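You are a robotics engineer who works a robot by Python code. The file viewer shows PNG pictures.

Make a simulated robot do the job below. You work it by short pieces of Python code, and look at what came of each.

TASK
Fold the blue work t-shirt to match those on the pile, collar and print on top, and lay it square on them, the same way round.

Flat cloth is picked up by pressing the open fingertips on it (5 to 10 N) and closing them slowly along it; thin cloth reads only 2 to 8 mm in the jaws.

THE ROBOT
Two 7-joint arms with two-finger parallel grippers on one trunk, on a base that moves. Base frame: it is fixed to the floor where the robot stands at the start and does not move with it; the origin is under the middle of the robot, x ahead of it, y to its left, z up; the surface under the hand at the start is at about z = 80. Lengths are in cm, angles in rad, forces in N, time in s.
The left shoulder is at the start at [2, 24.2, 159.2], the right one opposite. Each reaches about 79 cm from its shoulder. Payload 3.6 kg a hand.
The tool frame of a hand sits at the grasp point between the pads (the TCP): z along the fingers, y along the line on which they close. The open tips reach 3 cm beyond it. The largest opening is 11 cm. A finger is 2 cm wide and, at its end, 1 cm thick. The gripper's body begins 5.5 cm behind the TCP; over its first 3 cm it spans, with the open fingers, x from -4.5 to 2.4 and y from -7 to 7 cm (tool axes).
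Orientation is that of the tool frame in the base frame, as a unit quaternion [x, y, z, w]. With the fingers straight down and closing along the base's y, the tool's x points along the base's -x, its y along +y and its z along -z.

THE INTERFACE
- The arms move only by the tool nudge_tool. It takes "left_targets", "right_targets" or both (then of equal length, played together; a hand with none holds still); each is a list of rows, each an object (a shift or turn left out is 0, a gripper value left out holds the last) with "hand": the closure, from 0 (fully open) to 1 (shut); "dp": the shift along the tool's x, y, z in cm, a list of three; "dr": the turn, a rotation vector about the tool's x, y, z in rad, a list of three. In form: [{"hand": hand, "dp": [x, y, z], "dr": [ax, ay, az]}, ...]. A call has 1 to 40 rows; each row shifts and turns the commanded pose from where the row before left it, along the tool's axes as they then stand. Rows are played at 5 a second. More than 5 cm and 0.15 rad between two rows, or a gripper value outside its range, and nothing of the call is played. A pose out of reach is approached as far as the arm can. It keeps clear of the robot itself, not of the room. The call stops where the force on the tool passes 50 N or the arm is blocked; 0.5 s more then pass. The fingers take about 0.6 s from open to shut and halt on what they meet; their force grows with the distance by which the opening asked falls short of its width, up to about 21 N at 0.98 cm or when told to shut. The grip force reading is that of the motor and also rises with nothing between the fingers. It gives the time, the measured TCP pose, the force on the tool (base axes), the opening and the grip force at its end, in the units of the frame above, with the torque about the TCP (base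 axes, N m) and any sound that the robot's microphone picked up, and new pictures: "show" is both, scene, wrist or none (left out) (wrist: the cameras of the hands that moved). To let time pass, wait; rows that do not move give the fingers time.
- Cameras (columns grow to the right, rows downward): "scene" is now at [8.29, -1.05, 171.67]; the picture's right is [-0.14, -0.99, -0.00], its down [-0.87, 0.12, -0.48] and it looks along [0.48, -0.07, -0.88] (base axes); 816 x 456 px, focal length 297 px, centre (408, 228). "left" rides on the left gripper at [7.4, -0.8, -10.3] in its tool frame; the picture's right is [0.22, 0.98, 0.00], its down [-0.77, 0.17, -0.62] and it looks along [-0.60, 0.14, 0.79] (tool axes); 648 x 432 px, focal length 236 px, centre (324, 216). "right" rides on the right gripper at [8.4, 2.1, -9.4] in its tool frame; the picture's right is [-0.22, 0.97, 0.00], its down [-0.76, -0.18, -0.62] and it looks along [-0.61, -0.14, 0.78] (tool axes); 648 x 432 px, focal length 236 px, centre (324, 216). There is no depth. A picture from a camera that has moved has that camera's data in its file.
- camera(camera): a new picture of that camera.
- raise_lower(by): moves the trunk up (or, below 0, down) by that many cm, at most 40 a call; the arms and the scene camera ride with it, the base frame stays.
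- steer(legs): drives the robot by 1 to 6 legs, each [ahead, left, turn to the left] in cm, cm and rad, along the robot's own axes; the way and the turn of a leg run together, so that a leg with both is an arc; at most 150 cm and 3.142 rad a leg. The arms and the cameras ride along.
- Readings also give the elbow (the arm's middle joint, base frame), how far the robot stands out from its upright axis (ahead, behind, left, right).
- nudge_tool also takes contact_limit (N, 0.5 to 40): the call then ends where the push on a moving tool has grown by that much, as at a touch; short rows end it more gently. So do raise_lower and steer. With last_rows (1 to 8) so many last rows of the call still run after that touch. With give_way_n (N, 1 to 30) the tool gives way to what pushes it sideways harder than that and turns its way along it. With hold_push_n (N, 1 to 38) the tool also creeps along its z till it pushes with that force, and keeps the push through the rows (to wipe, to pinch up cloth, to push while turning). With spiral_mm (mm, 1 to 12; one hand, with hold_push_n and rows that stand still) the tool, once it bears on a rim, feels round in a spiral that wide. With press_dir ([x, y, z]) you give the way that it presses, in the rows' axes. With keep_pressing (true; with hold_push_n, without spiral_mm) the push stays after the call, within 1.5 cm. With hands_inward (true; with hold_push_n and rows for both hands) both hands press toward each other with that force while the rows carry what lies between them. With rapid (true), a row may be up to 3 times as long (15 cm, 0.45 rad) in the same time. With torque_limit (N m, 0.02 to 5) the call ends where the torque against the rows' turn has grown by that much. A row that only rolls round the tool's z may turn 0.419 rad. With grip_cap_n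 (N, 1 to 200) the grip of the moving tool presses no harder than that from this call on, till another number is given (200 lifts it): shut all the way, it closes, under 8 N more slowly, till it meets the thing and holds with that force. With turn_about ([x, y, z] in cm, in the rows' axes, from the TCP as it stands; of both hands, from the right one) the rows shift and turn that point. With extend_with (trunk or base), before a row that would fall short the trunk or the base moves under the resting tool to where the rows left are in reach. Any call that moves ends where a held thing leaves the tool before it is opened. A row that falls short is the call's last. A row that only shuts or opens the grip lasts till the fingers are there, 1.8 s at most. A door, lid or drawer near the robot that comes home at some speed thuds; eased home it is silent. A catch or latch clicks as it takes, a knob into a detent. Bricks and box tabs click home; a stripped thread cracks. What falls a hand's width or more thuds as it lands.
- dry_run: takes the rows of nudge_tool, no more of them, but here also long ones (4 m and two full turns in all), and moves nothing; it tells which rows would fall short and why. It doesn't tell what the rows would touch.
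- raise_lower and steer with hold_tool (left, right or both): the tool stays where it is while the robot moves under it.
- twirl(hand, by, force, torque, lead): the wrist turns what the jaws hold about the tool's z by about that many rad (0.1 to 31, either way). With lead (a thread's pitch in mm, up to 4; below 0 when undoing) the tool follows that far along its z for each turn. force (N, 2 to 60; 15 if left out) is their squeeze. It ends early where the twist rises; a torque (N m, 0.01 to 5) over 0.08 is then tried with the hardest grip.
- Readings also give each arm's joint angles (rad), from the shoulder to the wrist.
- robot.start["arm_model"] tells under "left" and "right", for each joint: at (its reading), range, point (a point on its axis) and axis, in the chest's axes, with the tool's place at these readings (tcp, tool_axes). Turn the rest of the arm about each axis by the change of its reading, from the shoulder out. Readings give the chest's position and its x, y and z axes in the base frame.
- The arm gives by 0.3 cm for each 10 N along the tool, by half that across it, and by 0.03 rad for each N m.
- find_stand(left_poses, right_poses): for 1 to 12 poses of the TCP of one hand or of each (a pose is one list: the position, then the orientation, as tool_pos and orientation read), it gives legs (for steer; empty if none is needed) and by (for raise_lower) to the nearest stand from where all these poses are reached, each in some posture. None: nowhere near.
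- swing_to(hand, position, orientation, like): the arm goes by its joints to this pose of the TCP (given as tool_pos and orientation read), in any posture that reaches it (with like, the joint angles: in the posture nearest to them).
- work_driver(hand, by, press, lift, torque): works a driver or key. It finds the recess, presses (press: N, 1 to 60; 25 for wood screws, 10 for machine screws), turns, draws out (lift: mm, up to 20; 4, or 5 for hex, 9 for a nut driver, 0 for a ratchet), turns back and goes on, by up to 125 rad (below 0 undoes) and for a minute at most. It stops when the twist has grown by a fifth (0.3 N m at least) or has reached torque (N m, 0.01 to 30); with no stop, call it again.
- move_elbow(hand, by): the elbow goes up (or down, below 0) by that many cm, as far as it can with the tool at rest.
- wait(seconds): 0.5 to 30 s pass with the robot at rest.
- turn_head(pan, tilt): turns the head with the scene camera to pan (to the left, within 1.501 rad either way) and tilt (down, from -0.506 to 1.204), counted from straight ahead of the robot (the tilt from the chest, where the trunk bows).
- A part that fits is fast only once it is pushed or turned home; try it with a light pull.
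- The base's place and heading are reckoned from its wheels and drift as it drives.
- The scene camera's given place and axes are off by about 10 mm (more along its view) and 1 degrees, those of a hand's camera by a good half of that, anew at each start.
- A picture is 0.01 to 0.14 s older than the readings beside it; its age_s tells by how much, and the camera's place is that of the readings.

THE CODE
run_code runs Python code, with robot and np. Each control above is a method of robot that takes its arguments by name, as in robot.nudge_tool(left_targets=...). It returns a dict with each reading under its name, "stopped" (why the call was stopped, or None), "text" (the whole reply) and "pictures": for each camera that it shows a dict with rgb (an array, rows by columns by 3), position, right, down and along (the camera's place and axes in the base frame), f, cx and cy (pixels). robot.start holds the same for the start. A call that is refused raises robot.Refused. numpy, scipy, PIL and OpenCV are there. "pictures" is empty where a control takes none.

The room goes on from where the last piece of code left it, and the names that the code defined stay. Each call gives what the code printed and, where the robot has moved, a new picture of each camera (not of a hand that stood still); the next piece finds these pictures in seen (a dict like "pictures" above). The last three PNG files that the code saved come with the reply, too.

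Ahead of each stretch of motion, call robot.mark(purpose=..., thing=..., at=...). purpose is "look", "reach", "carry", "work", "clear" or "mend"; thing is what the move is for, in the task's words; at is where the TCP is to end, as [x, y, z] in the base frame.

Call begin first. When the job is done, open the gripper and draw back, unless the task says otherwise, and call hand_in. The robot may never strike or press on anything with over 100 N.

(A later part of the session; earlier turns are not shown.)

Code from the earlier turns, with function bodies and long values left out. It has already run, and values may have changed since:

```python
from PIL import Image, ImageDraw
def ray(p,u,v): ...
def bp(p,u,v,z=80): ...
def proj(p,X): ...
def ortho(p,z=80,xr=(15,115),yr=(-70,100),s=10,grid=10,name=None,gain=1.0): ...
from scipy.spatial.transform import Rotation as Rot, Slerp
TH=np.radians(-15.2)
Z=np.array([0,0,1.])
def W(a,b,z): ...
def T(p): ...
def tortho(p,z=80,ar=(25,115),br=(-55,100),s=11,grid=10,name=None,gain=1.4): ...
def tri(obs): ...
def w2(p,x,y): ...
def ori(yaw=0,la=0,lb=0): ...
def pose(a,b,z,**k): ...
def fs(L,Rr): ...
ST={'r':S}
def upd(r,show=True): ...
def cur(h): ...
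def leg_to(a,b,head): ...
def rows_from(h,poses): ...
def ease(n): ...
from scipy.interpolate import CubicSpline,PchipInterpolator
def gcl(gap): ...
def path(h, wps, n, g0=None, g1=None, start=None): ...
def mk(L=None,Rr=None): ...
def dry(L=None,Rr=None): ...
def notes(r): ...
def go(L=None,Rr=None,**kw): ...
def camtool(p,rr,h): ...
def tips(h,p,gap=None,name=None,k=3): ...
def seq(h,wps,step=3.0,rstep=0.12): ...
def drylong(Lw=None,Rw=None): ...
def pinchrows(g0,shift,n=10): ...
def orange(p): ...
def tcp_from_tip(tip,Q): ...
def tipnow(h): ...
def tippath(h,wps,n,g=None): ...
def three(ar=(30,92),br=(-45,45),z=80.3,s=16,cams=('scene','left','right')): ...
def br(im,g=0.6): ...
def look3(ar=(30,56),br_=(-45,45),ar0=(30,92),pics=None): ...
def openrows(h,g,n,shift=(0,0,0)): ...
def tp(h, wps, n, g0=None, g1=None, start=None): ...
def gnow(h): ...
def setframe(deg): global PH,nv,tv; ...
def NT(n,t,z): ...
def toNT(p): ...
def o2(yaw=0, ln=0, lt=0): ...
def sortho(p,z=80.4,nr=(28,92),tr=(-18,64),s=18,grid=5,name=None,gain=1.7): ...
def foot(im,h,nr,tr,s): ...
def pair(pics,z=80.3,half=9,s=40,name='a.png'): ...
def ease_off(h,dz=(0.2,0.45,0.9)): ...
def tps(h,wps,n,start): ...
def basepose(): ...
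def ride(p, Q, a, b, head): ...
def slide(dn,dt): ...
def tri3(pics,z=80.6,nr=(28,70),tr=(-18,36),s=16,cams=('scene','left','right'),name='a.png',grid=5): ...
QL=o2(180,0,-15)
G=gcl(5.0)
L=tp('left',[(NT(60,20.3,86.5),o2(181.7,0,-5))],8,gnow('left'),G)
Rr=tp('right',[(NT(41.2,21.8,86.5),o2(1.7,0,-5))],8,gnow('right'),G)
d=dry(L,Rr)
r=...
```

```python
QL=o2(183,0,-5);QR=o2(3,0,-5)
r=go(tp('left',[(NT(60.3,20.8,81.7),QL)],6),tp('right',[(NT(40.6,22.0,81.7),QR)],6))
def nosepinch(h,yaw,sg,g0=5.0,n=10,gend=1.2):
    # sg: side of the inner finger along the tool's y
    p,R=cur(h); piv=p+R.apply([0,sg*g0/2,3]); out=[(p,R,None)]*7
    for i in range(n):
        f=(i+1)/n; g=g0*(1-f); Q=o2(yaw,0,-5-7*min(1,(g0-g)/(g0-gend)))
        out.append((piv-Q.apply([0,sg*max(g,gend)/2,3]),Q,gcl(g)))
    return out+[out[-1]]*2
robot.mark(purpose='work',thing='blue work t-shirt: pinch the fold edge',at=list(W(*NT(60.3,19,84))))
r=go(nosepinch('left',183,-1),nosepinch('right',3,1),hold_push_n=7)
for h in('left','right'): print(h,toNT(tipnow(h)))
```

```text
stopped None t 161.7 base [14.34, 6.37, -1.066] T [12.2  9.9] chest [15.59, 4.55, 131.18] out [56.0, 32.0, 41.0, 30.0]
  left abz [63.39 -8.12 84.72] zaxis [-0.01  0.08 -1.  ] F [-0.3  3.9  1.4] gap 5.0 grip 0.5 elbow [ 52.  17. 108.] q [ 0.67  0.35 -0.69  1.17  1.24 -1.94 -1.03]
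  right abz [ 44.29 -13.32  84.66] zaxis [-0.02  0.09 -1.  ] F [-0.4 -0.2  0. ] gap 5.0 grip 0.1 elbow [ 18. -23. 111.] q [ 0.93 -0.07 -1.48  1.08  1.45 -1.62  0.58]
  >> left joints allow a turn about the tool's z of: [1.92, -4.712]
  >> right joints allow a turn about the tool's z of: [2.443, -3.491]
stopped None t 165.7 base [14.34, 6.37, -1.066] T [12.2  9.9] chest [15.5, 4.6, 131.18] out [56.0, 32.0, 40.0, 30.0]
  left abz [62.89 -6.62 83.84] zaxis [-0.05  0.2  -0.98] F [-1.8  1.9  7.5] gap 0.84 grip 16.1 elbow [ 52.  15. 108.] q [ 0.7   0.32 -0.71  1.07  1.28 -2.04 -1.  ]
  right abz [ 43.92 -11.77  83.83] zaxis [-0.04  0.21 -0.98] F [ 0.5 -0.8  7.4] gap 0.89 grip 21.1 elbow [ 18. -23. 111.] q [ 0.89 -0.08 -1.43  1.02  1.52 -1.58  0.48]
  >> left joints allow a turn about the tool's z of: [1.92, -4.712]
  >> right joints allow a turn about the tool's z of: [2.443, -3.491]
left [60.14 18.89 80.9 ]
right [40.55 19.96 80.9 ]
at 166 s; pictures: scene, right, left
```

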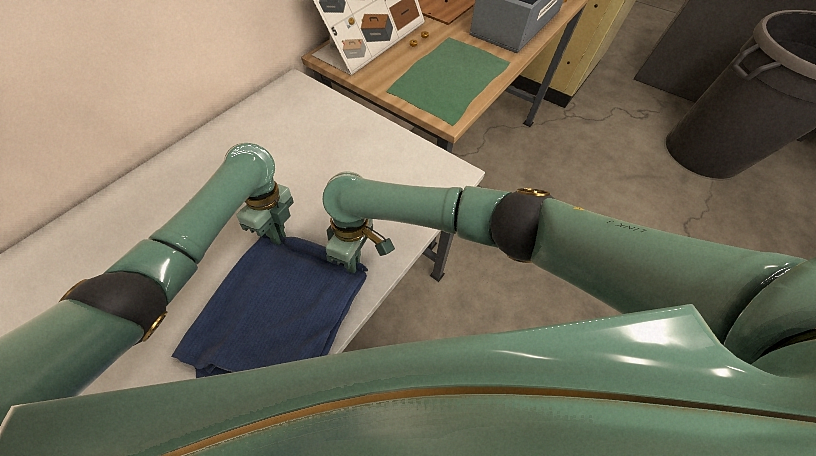

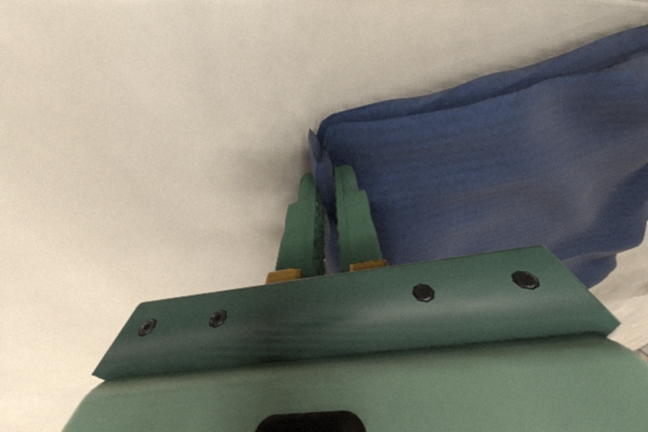

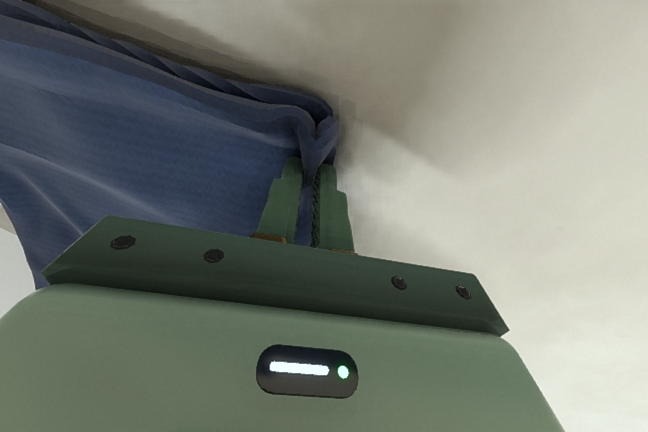

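```python
robot.mark(purpose='carry',thing='folded blue work t-shirt, to the pile',at=list(W(42,82,116)))
L=ease_off('left');Rr=ease_off('right')
L+=tps('left',[(NT(60.1,17.8,86),o2(183,0,-7)),(NT(60.0,15,91.5),o2(183,0,0))],8,L[-1][:2])
Rr+=tps('right',[(NT(40.5,18.9,86),o2(3,0,-7)),(NT(40.4,16.1,91.5),o2(3,0,0))],8,Rr[-1][:2])
d=dry(L,Rr)
if 'every row' in d['text']:
    r=go(L,Rr)
    if min(r['left_finger_gap'],r['right_finger_gap'])>0.65:
        r=upd(robot.raise_lower(by=23));notes(r)
```

```text
every row is in reach
stopped None t 168.8 base [14.34, 6.37, -1.066] T [12.2  9.9] chest [15.61, 4.54, 131.19] out [49.0, 32.0, 49.0, 30.0]
  left abz [61.86 -2.22 94.28] zaxis [ 0.    0.01 -1.  ] F [-0.8  3.8  0.7] gap 0.81 grip 15.1 elbow [ 55.  25. 109.] q [ 0.55  0.62 -0.59  1.74  1.6  -2.26 -0.68]
  right abz [42.81 -7.29 94.18] zaxis [-0.01 -0.01 -1.  ] F [ 0.2 -0.  -0.5] gap 0.78 grip 19.7 elbow [ 20. -25. 115.] q [ 1.06 -0.08 -1.55  1.47  1.63 -1.93  1.1 ]
  >> left joints allow a turn about the tool's z of: [2.269, -3.665]
  >> right joints allow a turn about the tool's z of: [1.92, -4.014]
stopped None t 172.2 base [14.34, 6.37, -1.066] T [12.2  9.9] chest [14.64, 6.29, 154.25] out [49.0, 32.0, 52.0, 30.0]
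  left abz [ 61.9   -2.29 117.17] zaxis [ 0.    0.01 -1.  ] F [-1.   3.8  0.4] gap 0.81 grip 15.2 elbow [ 58.  26. 138.] q [ 0.78  0.77 -1.02  1.65  1.64 -1.9  -0.75]
  right abz [ 42.87  -7.36 117.13] zaxis [-0.01 -0.01 -1.  ] F [ 0.5 -0.4 -0.9] gap 0.78 grip 19.4 elbow [ 20. -24. 141.] q [ 1.14 -0.09 -1.67  1.39  1.69 -1.75  1.01]
at 173 s; pictures: scene, right, left
```

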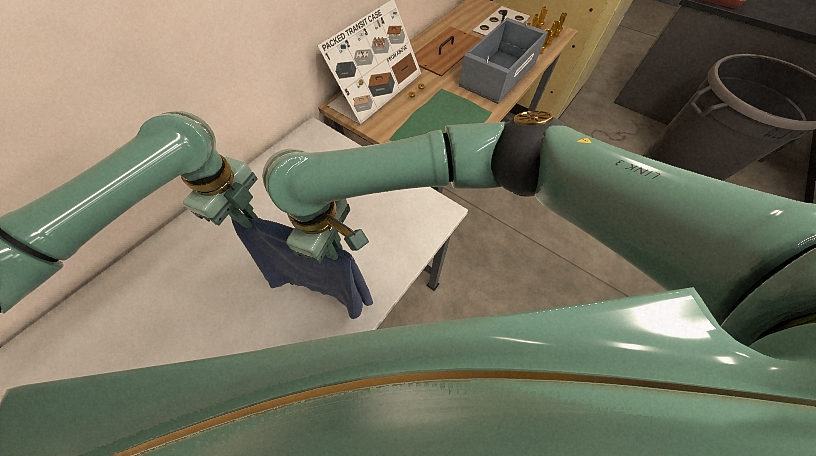

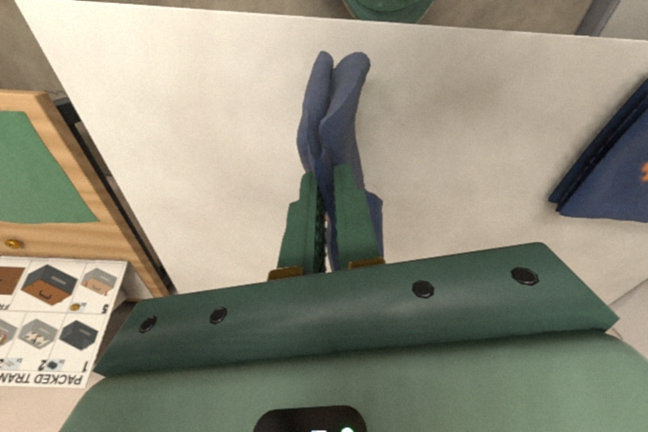

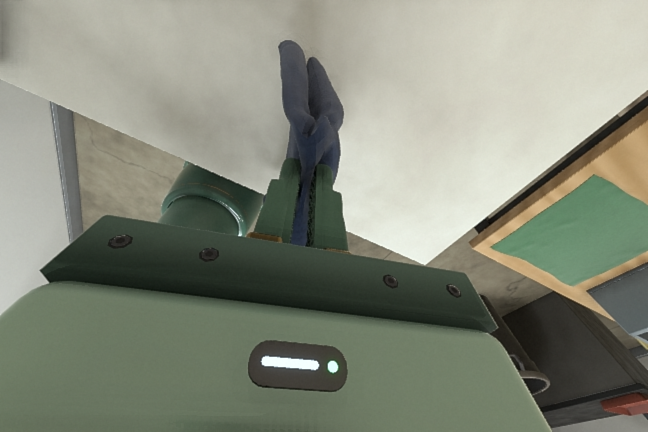

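```python
def pairpose(mid,phi,lam=0,half=9.8):
    e=W(np.cos(np.radians(phi)),np.sin(np.radians(phi)),0); u=np.cross(e,Z)
    Ln=Rot.from_rotvec(np.radians(lam)*np.cross(-Z,u)); m=W(*mid); out=[]
    for sg,y in((1,phi+180),(-1,phi)):
        Q=Ln*ori(yaw=y); out.append((m+sg*half*e-3*Q.apply([0,0,1]),Q,None))
    return out
def pairnow():
    l,r_=tipnow('left'),tipnow('right');d=l-r_;phi=np.degrees(np.arctan2(d[1],d[0]))
    if phi<-90: phi+=360
    e=W(np.cos(np.radians(phi)),np.sin(np.radians(phi)),0);u=np.cross(e,Z)
    lam=np.degrees(np.arcsin(np.mean([cur(h)[1].apply([0,0,1])@u for h in('left','right')])))
    return np.r_[(l+r_)/2,phi,lam,np.linalg.norm(d[:2])/2]
def pairpath(wps,n,start=None):
    pts=np.array([pairnow() if start is None else start]+[list(w) for w in wps],float)
    s=np.r_[0,np.cumsum(np.linalg.norm(np.diff(pts[:,:5]*[1,1,1,.25,.25],axis=0),axis=1))];s/=s[-1]
    f=PchipInterpolator(s,pts);o=[pairpose(v[:3],*v[3:]) for v in f(np.clip(ease(n),0,1))]
    return [x[0] for x in o],[x[1] for x in o]
def rf(x,y):
    bx,by,h=ST['r']['robot x, y, heading']; return T([bx+x*np.cos(h)-y*np.sin(h),by+x*np.sin(h)+y*np.cos(h),0])[:2]
def heading(): return np.degrees(ST['r']['robot x, y, heading'][2]-TH)
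print(pairnow(),heading())
HALF=9.8
L,Rr=pairpath([(*rf(45,-8),120.3,heading()+123.2,0,HALF)],18)
d=dry(L,Rr)
```

```text
[ 5.23745976e+01 -4.82989880e+00  1.14150126e+02  1.50312891e+01
  5.75100340e-02  9.86009326e+00] -45.87730096094576
every row is in reach
at 173 s; pictures: scene
```

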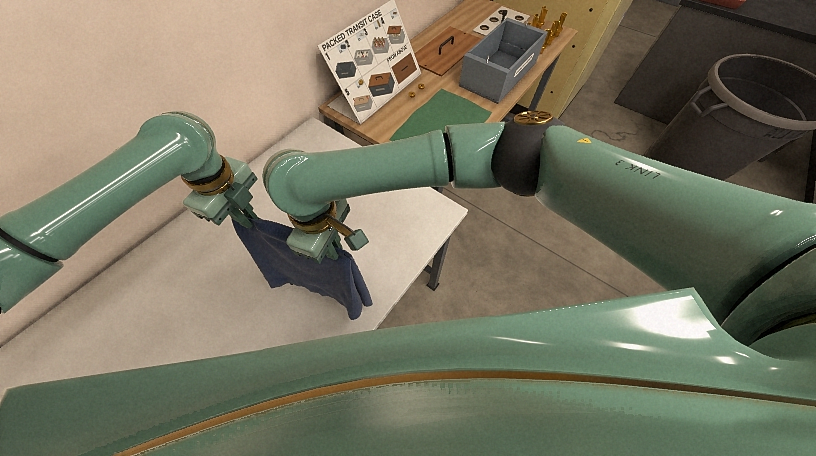

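```python
L,Rr=pairpath([(*rf(42,10),120.3,heading()+113,0,HALF)],14)
d=dry(L,Rr)
if 'every row' in d['text']:
    r=go(L,Rr)
    l=leg_to(13.5,39,55);print(l)
    # check the arc for room at the table
    x,y,h=r['robot x, y, heading']
    for i in range(20):
        hh=h+l[2]*(i+.5)/20;x+=(l[0]*np.cos(hh)-l[1]*np.sin(hh))/20;y+=(l[0]*np.sin(hh)+l[1]*np.cos(hh))/20
        if i%3==1: print(np.round(T([x,y,0])[:2],1),round(np.degrees(hh-TH)))
```

```text
every row is in reach
stopped None t 176.2 base [14.34, 6.37, -1.066] T [12.2  9.9] chest [14.62, 6.29, 154.25] out [52.0, 32.0, 50.0, 31.0]
  left abz [ 52.4   -4.23 123.37] zaxis [ 0. -0. -1.] F [-0.7  1.8 -0.3] gap 0.78 grip 14.0 elbow [ 59.  24. 141.] q [ 0.96  0.75 -1.2   1.96  1.82 -2.05  0.63]
  right abz [ 44.8  -22.33 123.34] zaxis [ 0.    0.01 -1.  ] F [ 0.1  0.  -0.7] gap 0.76 grip 19.4 elbow [ 17. -30. 144.] q [ 1.24  0.11 -1.46  1.28  1.83 -1.86 -0.22]
  >> left joints allow a turn about the tool's z of: [3.84, -2.443]
  >> right joints allow a turn about the tool's z of: [3.316, -2.793]
[4.157862222666213, 32.99446708517146, 1.7606410422937433]
[14.6 12.1] -38
[17.5 16.2] -23
[19.2 20.9] -8
[19.7 25.8] 7
[18.8 30.7] 22
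[16.7 35.2] 37
[13.5 39. ] 52
at 177 s; pictures: scene, right, left
```

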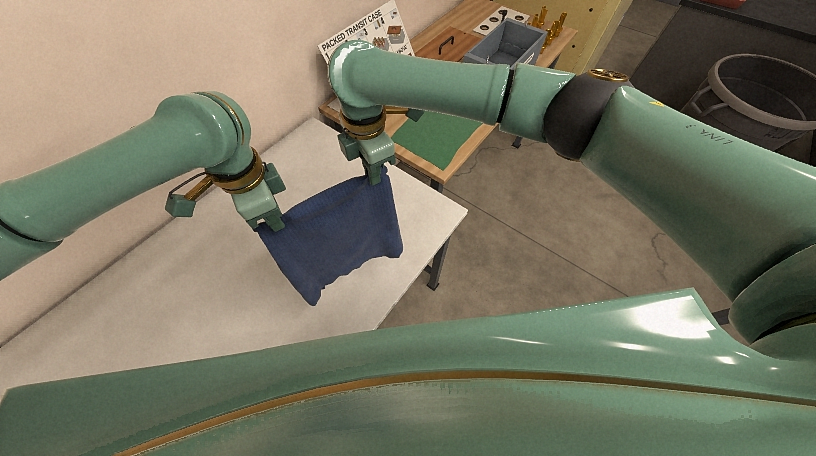

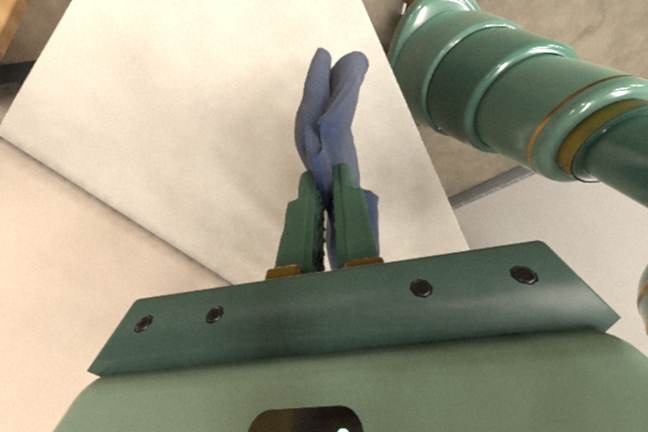

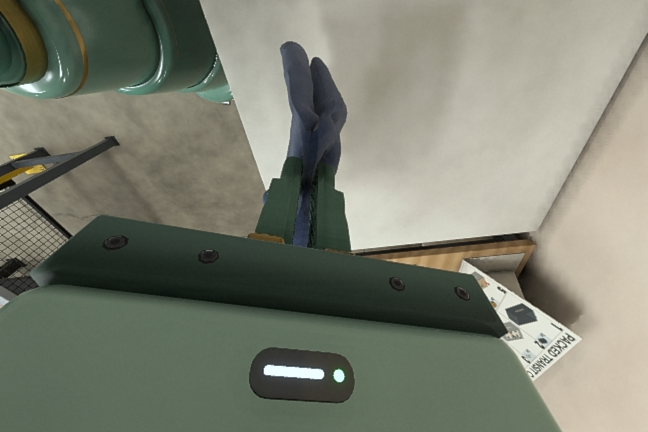

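```python
def legs_to(stands):
    x,y,h=ST['r']['robot x, y, heading'];out=[]
    for a,b,hd in stands:
        d=W(a,b,0)[:2]-[x,y]; d=np.array([[np.cos(h),np.sin(h)],[-np.sin(h),np.cos(h)]])@d; th=TH+np.radians(hd)-h
        v=d if abs(th)<1e-4 else np.linalg.solve(np.array([[np.sin(th),-(1-np.cos(th))],[1-np.cos(th),np.sin(th)]])/th,d)
        out.append([float(v[0]),float(v[1]),float(th)]); x,y=W(a,b,0)[:2];h+=th
    return out
r=upd(robot.steer(legs=legs_to([(13,24,4.5),(13.5,38.5,55)])));notes(r)
print(pairnow(),heading())
```

```text
stopped None t 182.4 base [22.92, 33.34, 0.711] T [13.4 38.2] chest [23.07, 34.02, 154.26] out [52.0, 31.0, 50.0, 31.0]
  left abz [ 18.97  80.87 123.34] zaxis [-0.  0. -1.] F [-1.7 -0.6  0. ] gap 0.73 grip 13.5 elbow [-10.  82. 141.] q [ 0.96  0.75 -1.2   1.96  1.82 -2.05  0.63]
  right abz [ 38.21  77.14 123.28] zaxis [-0.01 -0.   -1.  ] F [ 0.3  0.2 -0.8] gap 0.73 grip 19.1 elbow [ 51.  51. 144.] q [ 1.23  0.11 -1.46  1.28  1.82 -1.86 -0.23]
[2.85818268e+01 7.90077411e+01 1.20310030e+02 1.68984829e+02
 1.61705931e-02 9.79282306e+00] 55.93729923380153
at 183 s; pictures: scene, right, left
```

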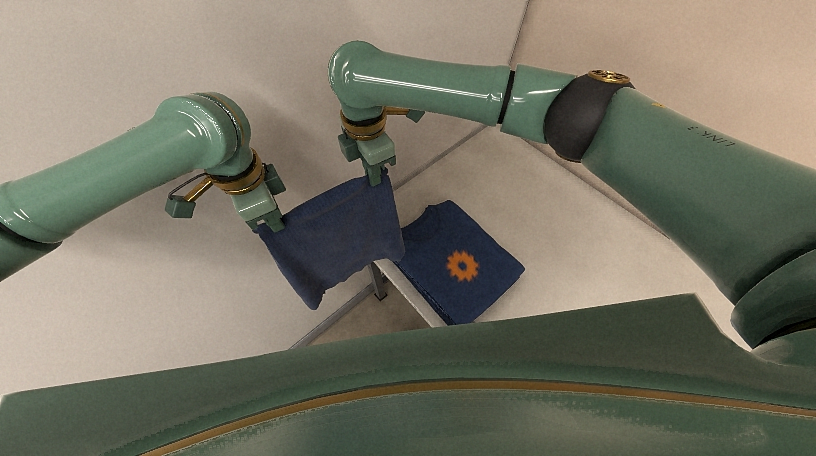

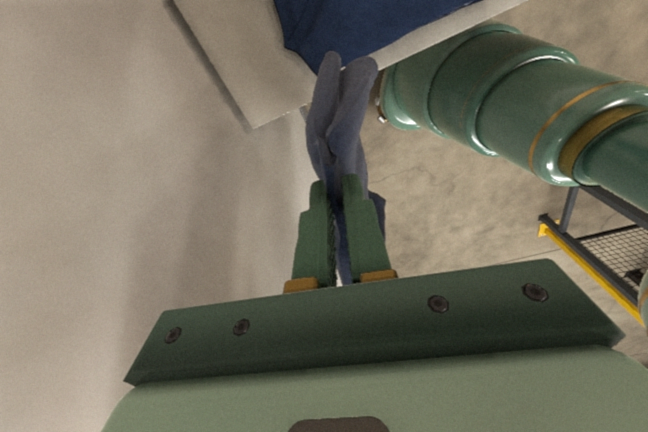

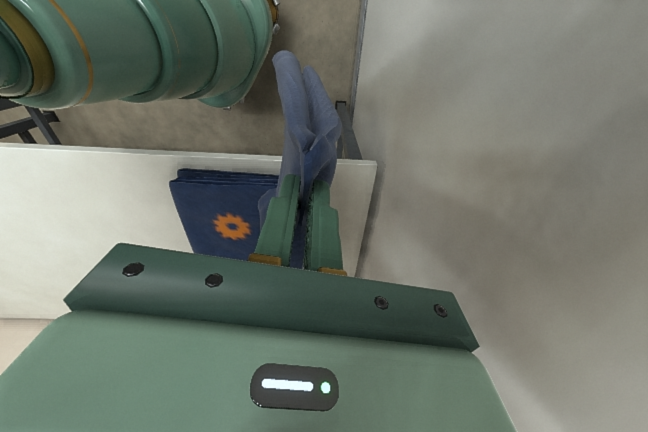

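```python
P17=dict(seen)
setframe(0)
def tab3(pics,z=85.2,ar=(28,74),br_=(38,100),s=14,cams=('scene','left','right'),name='a.png',grid=5):
    ims=[tortho(pics[k],z=z,ar=ar,br=br_,s=s,grid=grid,gain=1.6) for k in cams]
    w,h=ims[0].size
    c=Image.new('RGB',(2*w+10,h*((len(ims)+1)//2)+10))
    for i,im in enumerate(ims): c.paste(im,((i%2)*(w+10),(i//2)*(h+10)))
    c.save(name)
tab3(seen)
tortho(seen['scene'],z=80,ar=(25,115),br=(30,105),s=10,name='b.png')
obs=[]
for k,g in(('scene',(463,265)),('left',(231,226))):
    o=min(orange(seen[k]),key=lambda x:np.linalg.norm(x[1]-g)); obs.append((seen[k],*o[1])); print(k,[np.round(T(bp(seen[k],*o[1],z))[:2],1) for z in(84,85,86)])
print(T(tri(obs)))
```

```text
scene [array([53. , 57.9]), array([52.6, 57.7]), array([52.2, 57.6])]
left [array([54.7, 57.8]), array([53.8, 58.2]), array([52.9, 58.7])]
[53.10899566 58.06986738 85.05926336]
at 183 s; pictures: a.png, b.png
```

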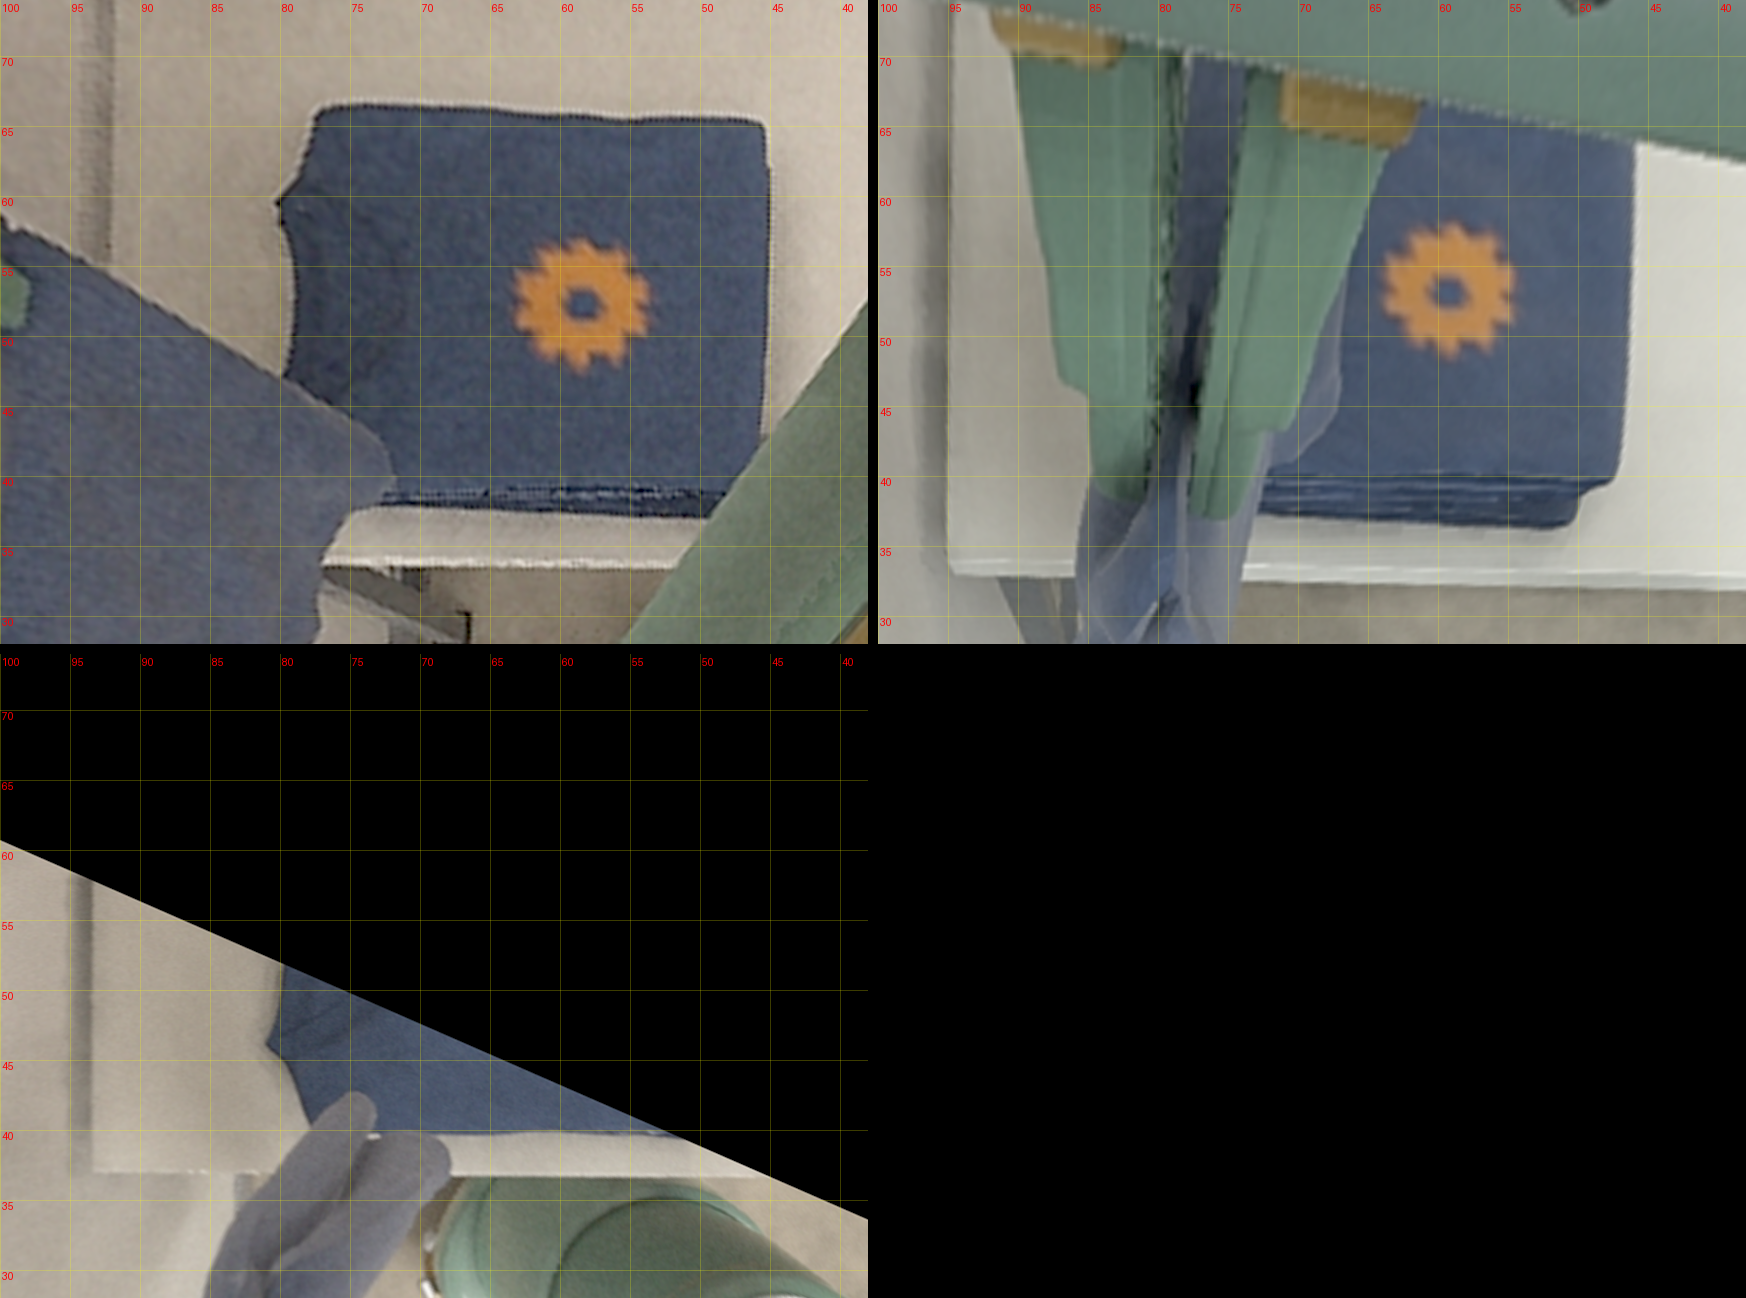

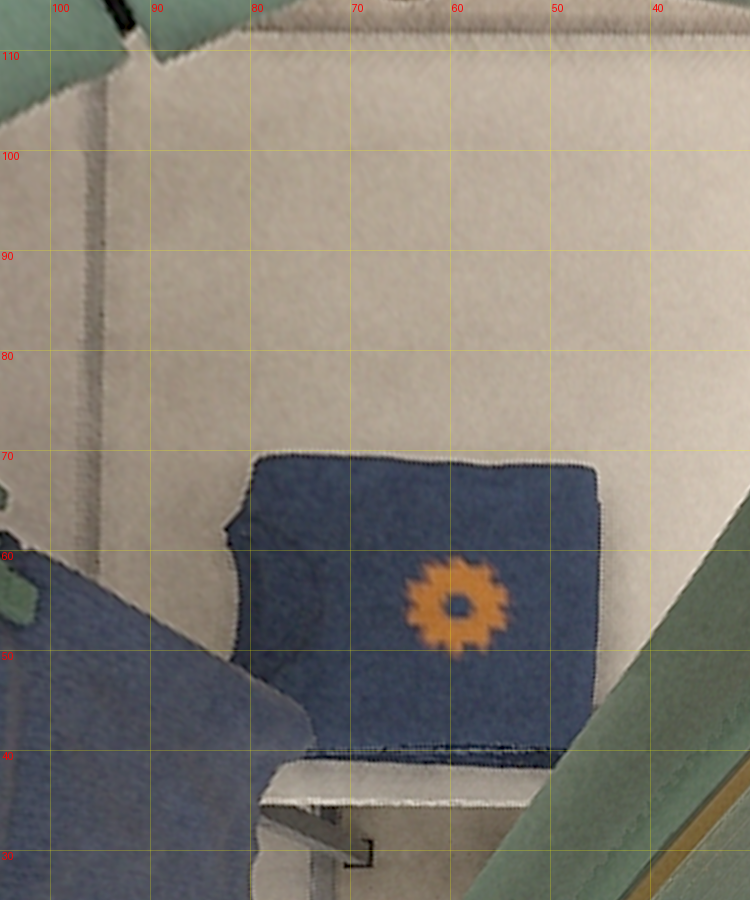

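```python
PHI=178.5;AC=52.8
def wp(b,z,lam): return (AC+(b-62)*0.026,b,z,PHI,lam,HALF)
for lam in(15,25,35):
    L,Rr=pairpath([wp(83,119,lam),wp(83,113,lam),wp(78.5,109.8,lam),wp(72,106,lam),wp(65,101,lam),wp(58,95,lam),wp(50,88.5,lam)],36)
    print(lam);d=dry(L,Rr)
```

```text
15
left hand would fall short: row 25, 26, 27, 28, 29, 30, 31, 32, 33, 34, 35, 36 (row 25: the arm would meet the robot's body; short by 2.2 cm and 0.0 rad; no clear posture reaches the last pose from here; it does with the base -7.1 cm ahead and -7.1 to the left and the trunk moved by -15.0; with extend_with the robot looks for a place from which the rows are in reach)
right hand would fall short: row 16 (row 16: the arm is stretched; short by 1.3 cm and 0.0 rad; another posture of the arm reaches the last pose; with extend_with the robot looks for a place from which the rows are in reach)
25
left hand would fall short: row 24, 25, 26, 27, 28, 29, 30, 31, 32, 33, 34, 35, 36 (row 24: the arm would meet the robot's body; short by 2.3 cm and 0.0 rad; no clear posture reaches the last pose from here; it does with the base 0.0 cm ahead and -10.0 to the left and the trunk moved by -15.0; with extend_with the robot looks for a place from which the rows are in reach)
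35
left hand would fall short: row 22, 23, 24, 25, 26, 27, 28, 29, 30, 31, 32, 33, 34, 35, 36 (row 22: the arm would meet the robot's body; short by 0.5 cm and 0.0 rad; no clear posture reaches the last pose from here; it does with the base -7.1 cm ahead and -7.1 to the left and the trunk moved by -30.0; with extend_with the robot looks for a place from which the rows are in reach)
at 185 s; pictures: scene
```

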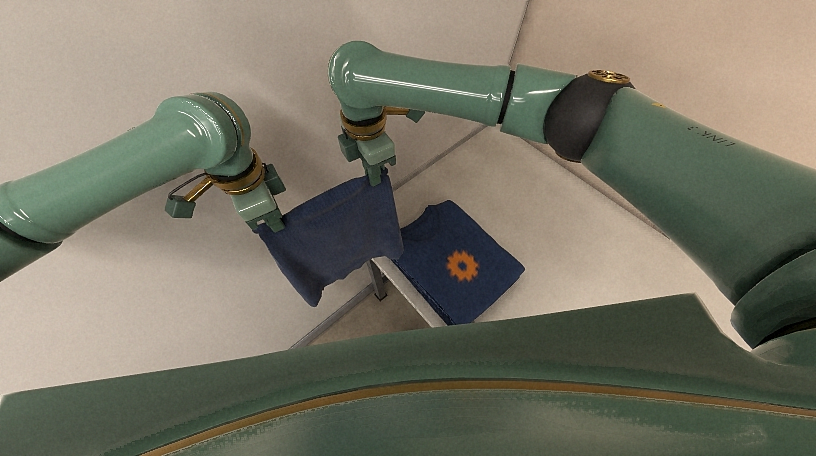

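```python
L,Rr=pairpath([wp(83.3,120.3,15)],11)
d=dry(L,Rr)
if 'every row' in d['text']:
    r=go(L,Rr)
    r=upd(robot.raise_lower(by=-8));notes(r)
    print(pairnow())
```

```text
every row is in reach
stopped None t 187.6 base [22.92, 33.33, 0.711] T [13.4 38.2] chest [23.07, 33.95, 154.26] out [68.0, 31.0, 30.0, 35.0]
  left abz [ 43.57  82.7  123.27] zaxis [ 0.01  0.26 -0.97] F [-1.9 -0.6 -0.5] gap 0.73 grip 13.8 elbow [ 15.  75. 143.] q [ 1.17 -0.07 -1.3   0.96  1.42 -1.9   0.58]
  right abz [ 63.16  82.13 123.2 ] zaxis [ 0.01  0.26 -0.97] F [-0.   0.1 -0.6] gap 0.73 grip 18.8 elbow [ 54.  50. 145.] q [ 1.25  0.19 -1.18  0.59  1.6  -1.45 -1.36]
  >> left joints allow a turn about the tool's z of: [3.491, -2.443]
  >> right joints allow a turn about the tool's z of: [4.363, -1.571]
stopped None t 189.6 base [22.92, 33.33, 0.711] T [13.4 38.2] chest [23.29, 34.09, 146.3] out [68.0, 31.0, 30.0, 33.0]
  left abz [ 43.53  82.69 115.29] zaxis [ 0.01  0.26 -0.97] F [-1.8 -0.8 -0.6] gap 0.73 grip 13.9 elbow [ 15.  72. 131.] q [ 1.01 -0.14 -0.96  0.98  1.16 -2.08  0.53]
  right abz [ 63.14  82.13 115.22] zaxis [ 0.01  0.26 -0.97] F [ 0.4  0.3 -0.8] gap 0.73 grip 19.0 elbow [ 52.  50. 135.] q [ 1.13  0.12 -0.68  0.64  1.21 -1.63 -1.37]
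[ 53.36246327  83.18248357 112.35718731 178.36261011  14.99698738
   9.80645603]
at 190 s; pictures: scene, right, left
```

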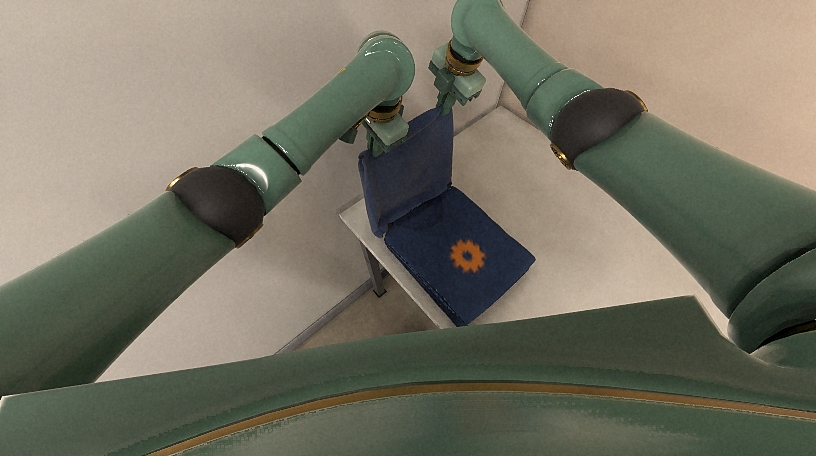

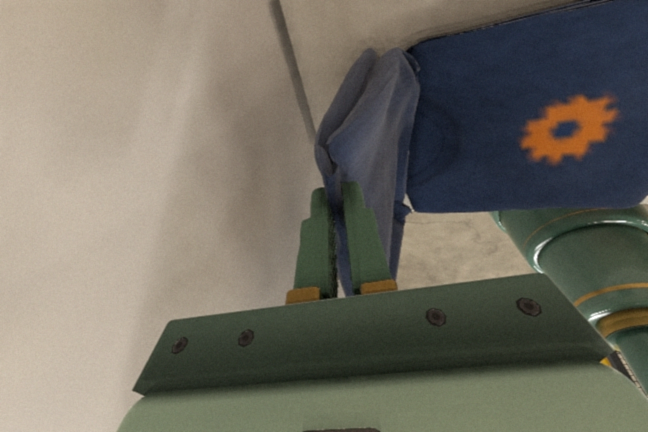

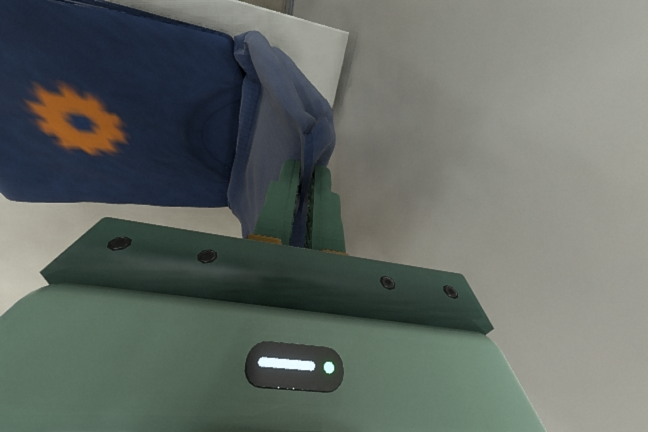

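```python
P18=dict(seen)
br(Image.fromarray(seen['scene']['rgb']).crop((335,95,495,275)).resize((960,1080),Image.BICUBIC),0.55).save('a.png')
br(Image.fromarray(seen['left']['rgb']).crop((180,10,380,250)).resize((900,1080),Image.BICUBIC),0.55).save('b.png')
br(Image.fromarray(seen['right']['rgb']).crop((290,20,490,260)).resize((900,1080),Image.BICUBIC),0.55).save('c.png')
```

```text
at 190 s; pictures: a.png, b.png, c.png
```

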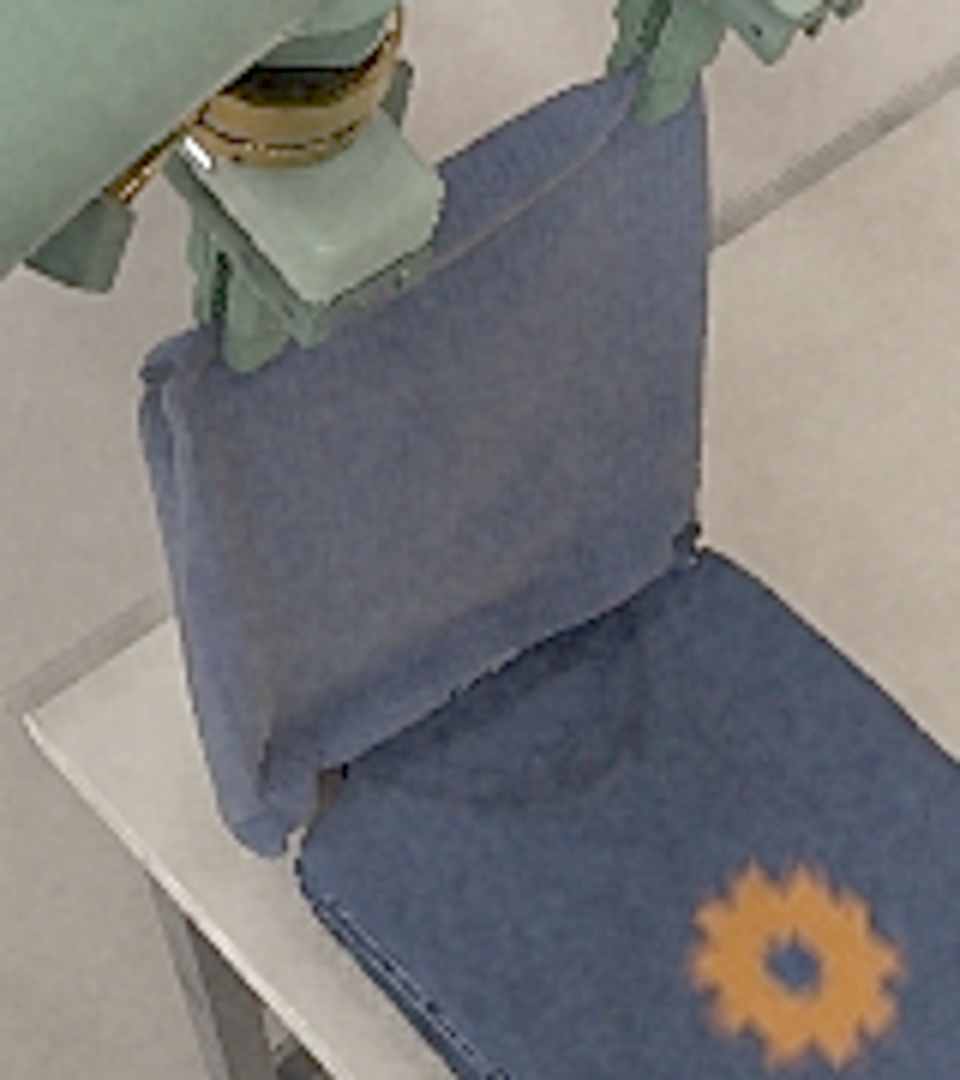

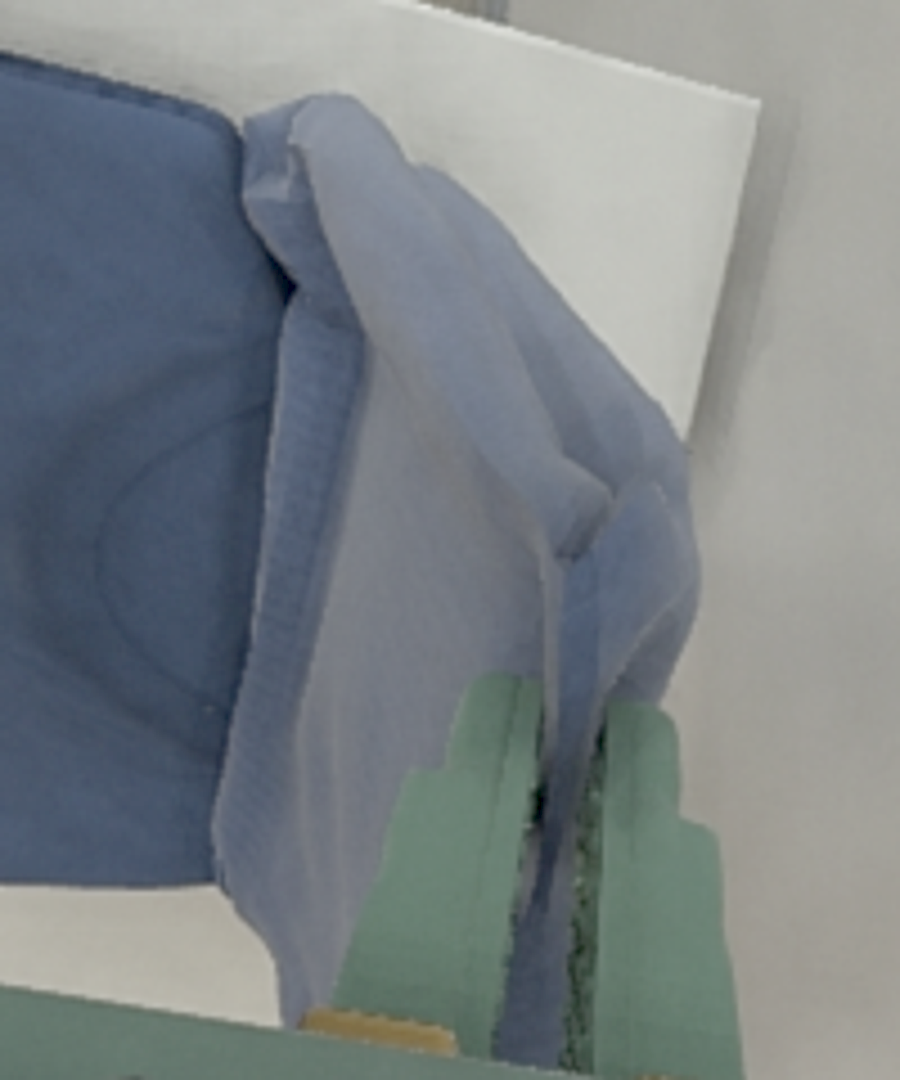

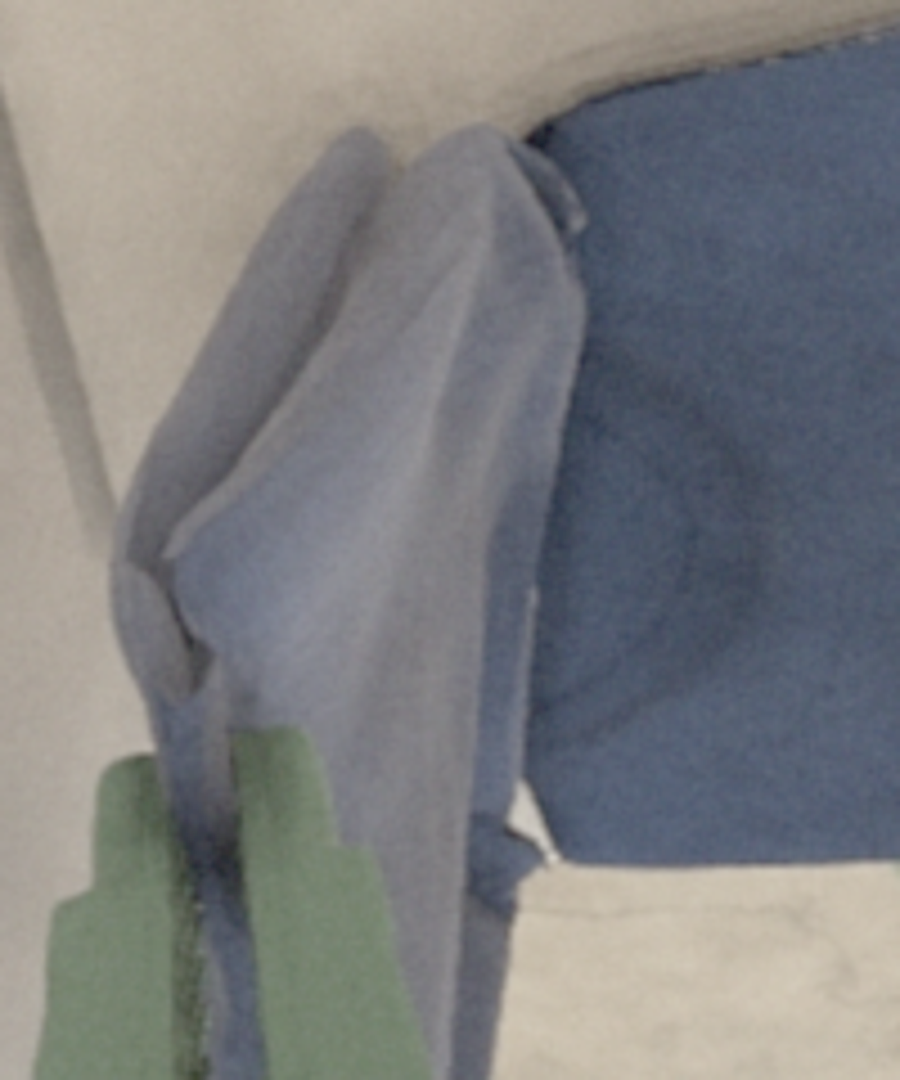

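```python
L,Rr=pairpath([wp(87,112,27),wp(86.8,109.3,27)],7)
d=dry(L,Rr)
if 'every row' in d['text']:
    r=go(L,Rr,show='both');pp=r['pictures']
    br(Image.fromarray(pp['scene']['rgb']).crop((335,95,495,275)).resize((960,1080),Image.BICUBIC),0.55).save('a.png')
    br(Image.fromarray(pp['left']['rgb']).crop((140,10,380,250)).resize((1080,1080),Image.BICUBIC),0.55).save('b.png')
```

```text
every row is in reach
stopped None t 192.9 base [22.92, 33.33, 0.711] T [13.4 38.2] chest [23.32, 34.12, 146.3] out [70.0, 31.0, 30.0, 32.0]
  left abz [ 43.61  85.72 111.93] zaxis [ 0.01  0.45 -0.89] F [-2.6 -0.9 -0.3] gap 0.73 grip 13.7 elbow [ 15.  72. 131.] q [ 1.01 -0.14 -1.1   0.89  0.92 -1.84  0.47]
  right abz [ 63.17  85.24 111.88] zaxis [ 0.01  0.45 -0.89] F [ 0.3  0.5 -0.6] gap 0.73 grip 18.5 elbow [ 51.  50. 134.] q [ 1.09  0.09 -0.67  0.52  1.13 -1.23 -1.62]
  >> left joints allow a turn about the tool's z of: [3.491, -2.793]
  >> right joints allow a turn about the tool's z of: [4.712, -1.396]
at 194 s; pictures: scene, right, left, a.png, b.png
```

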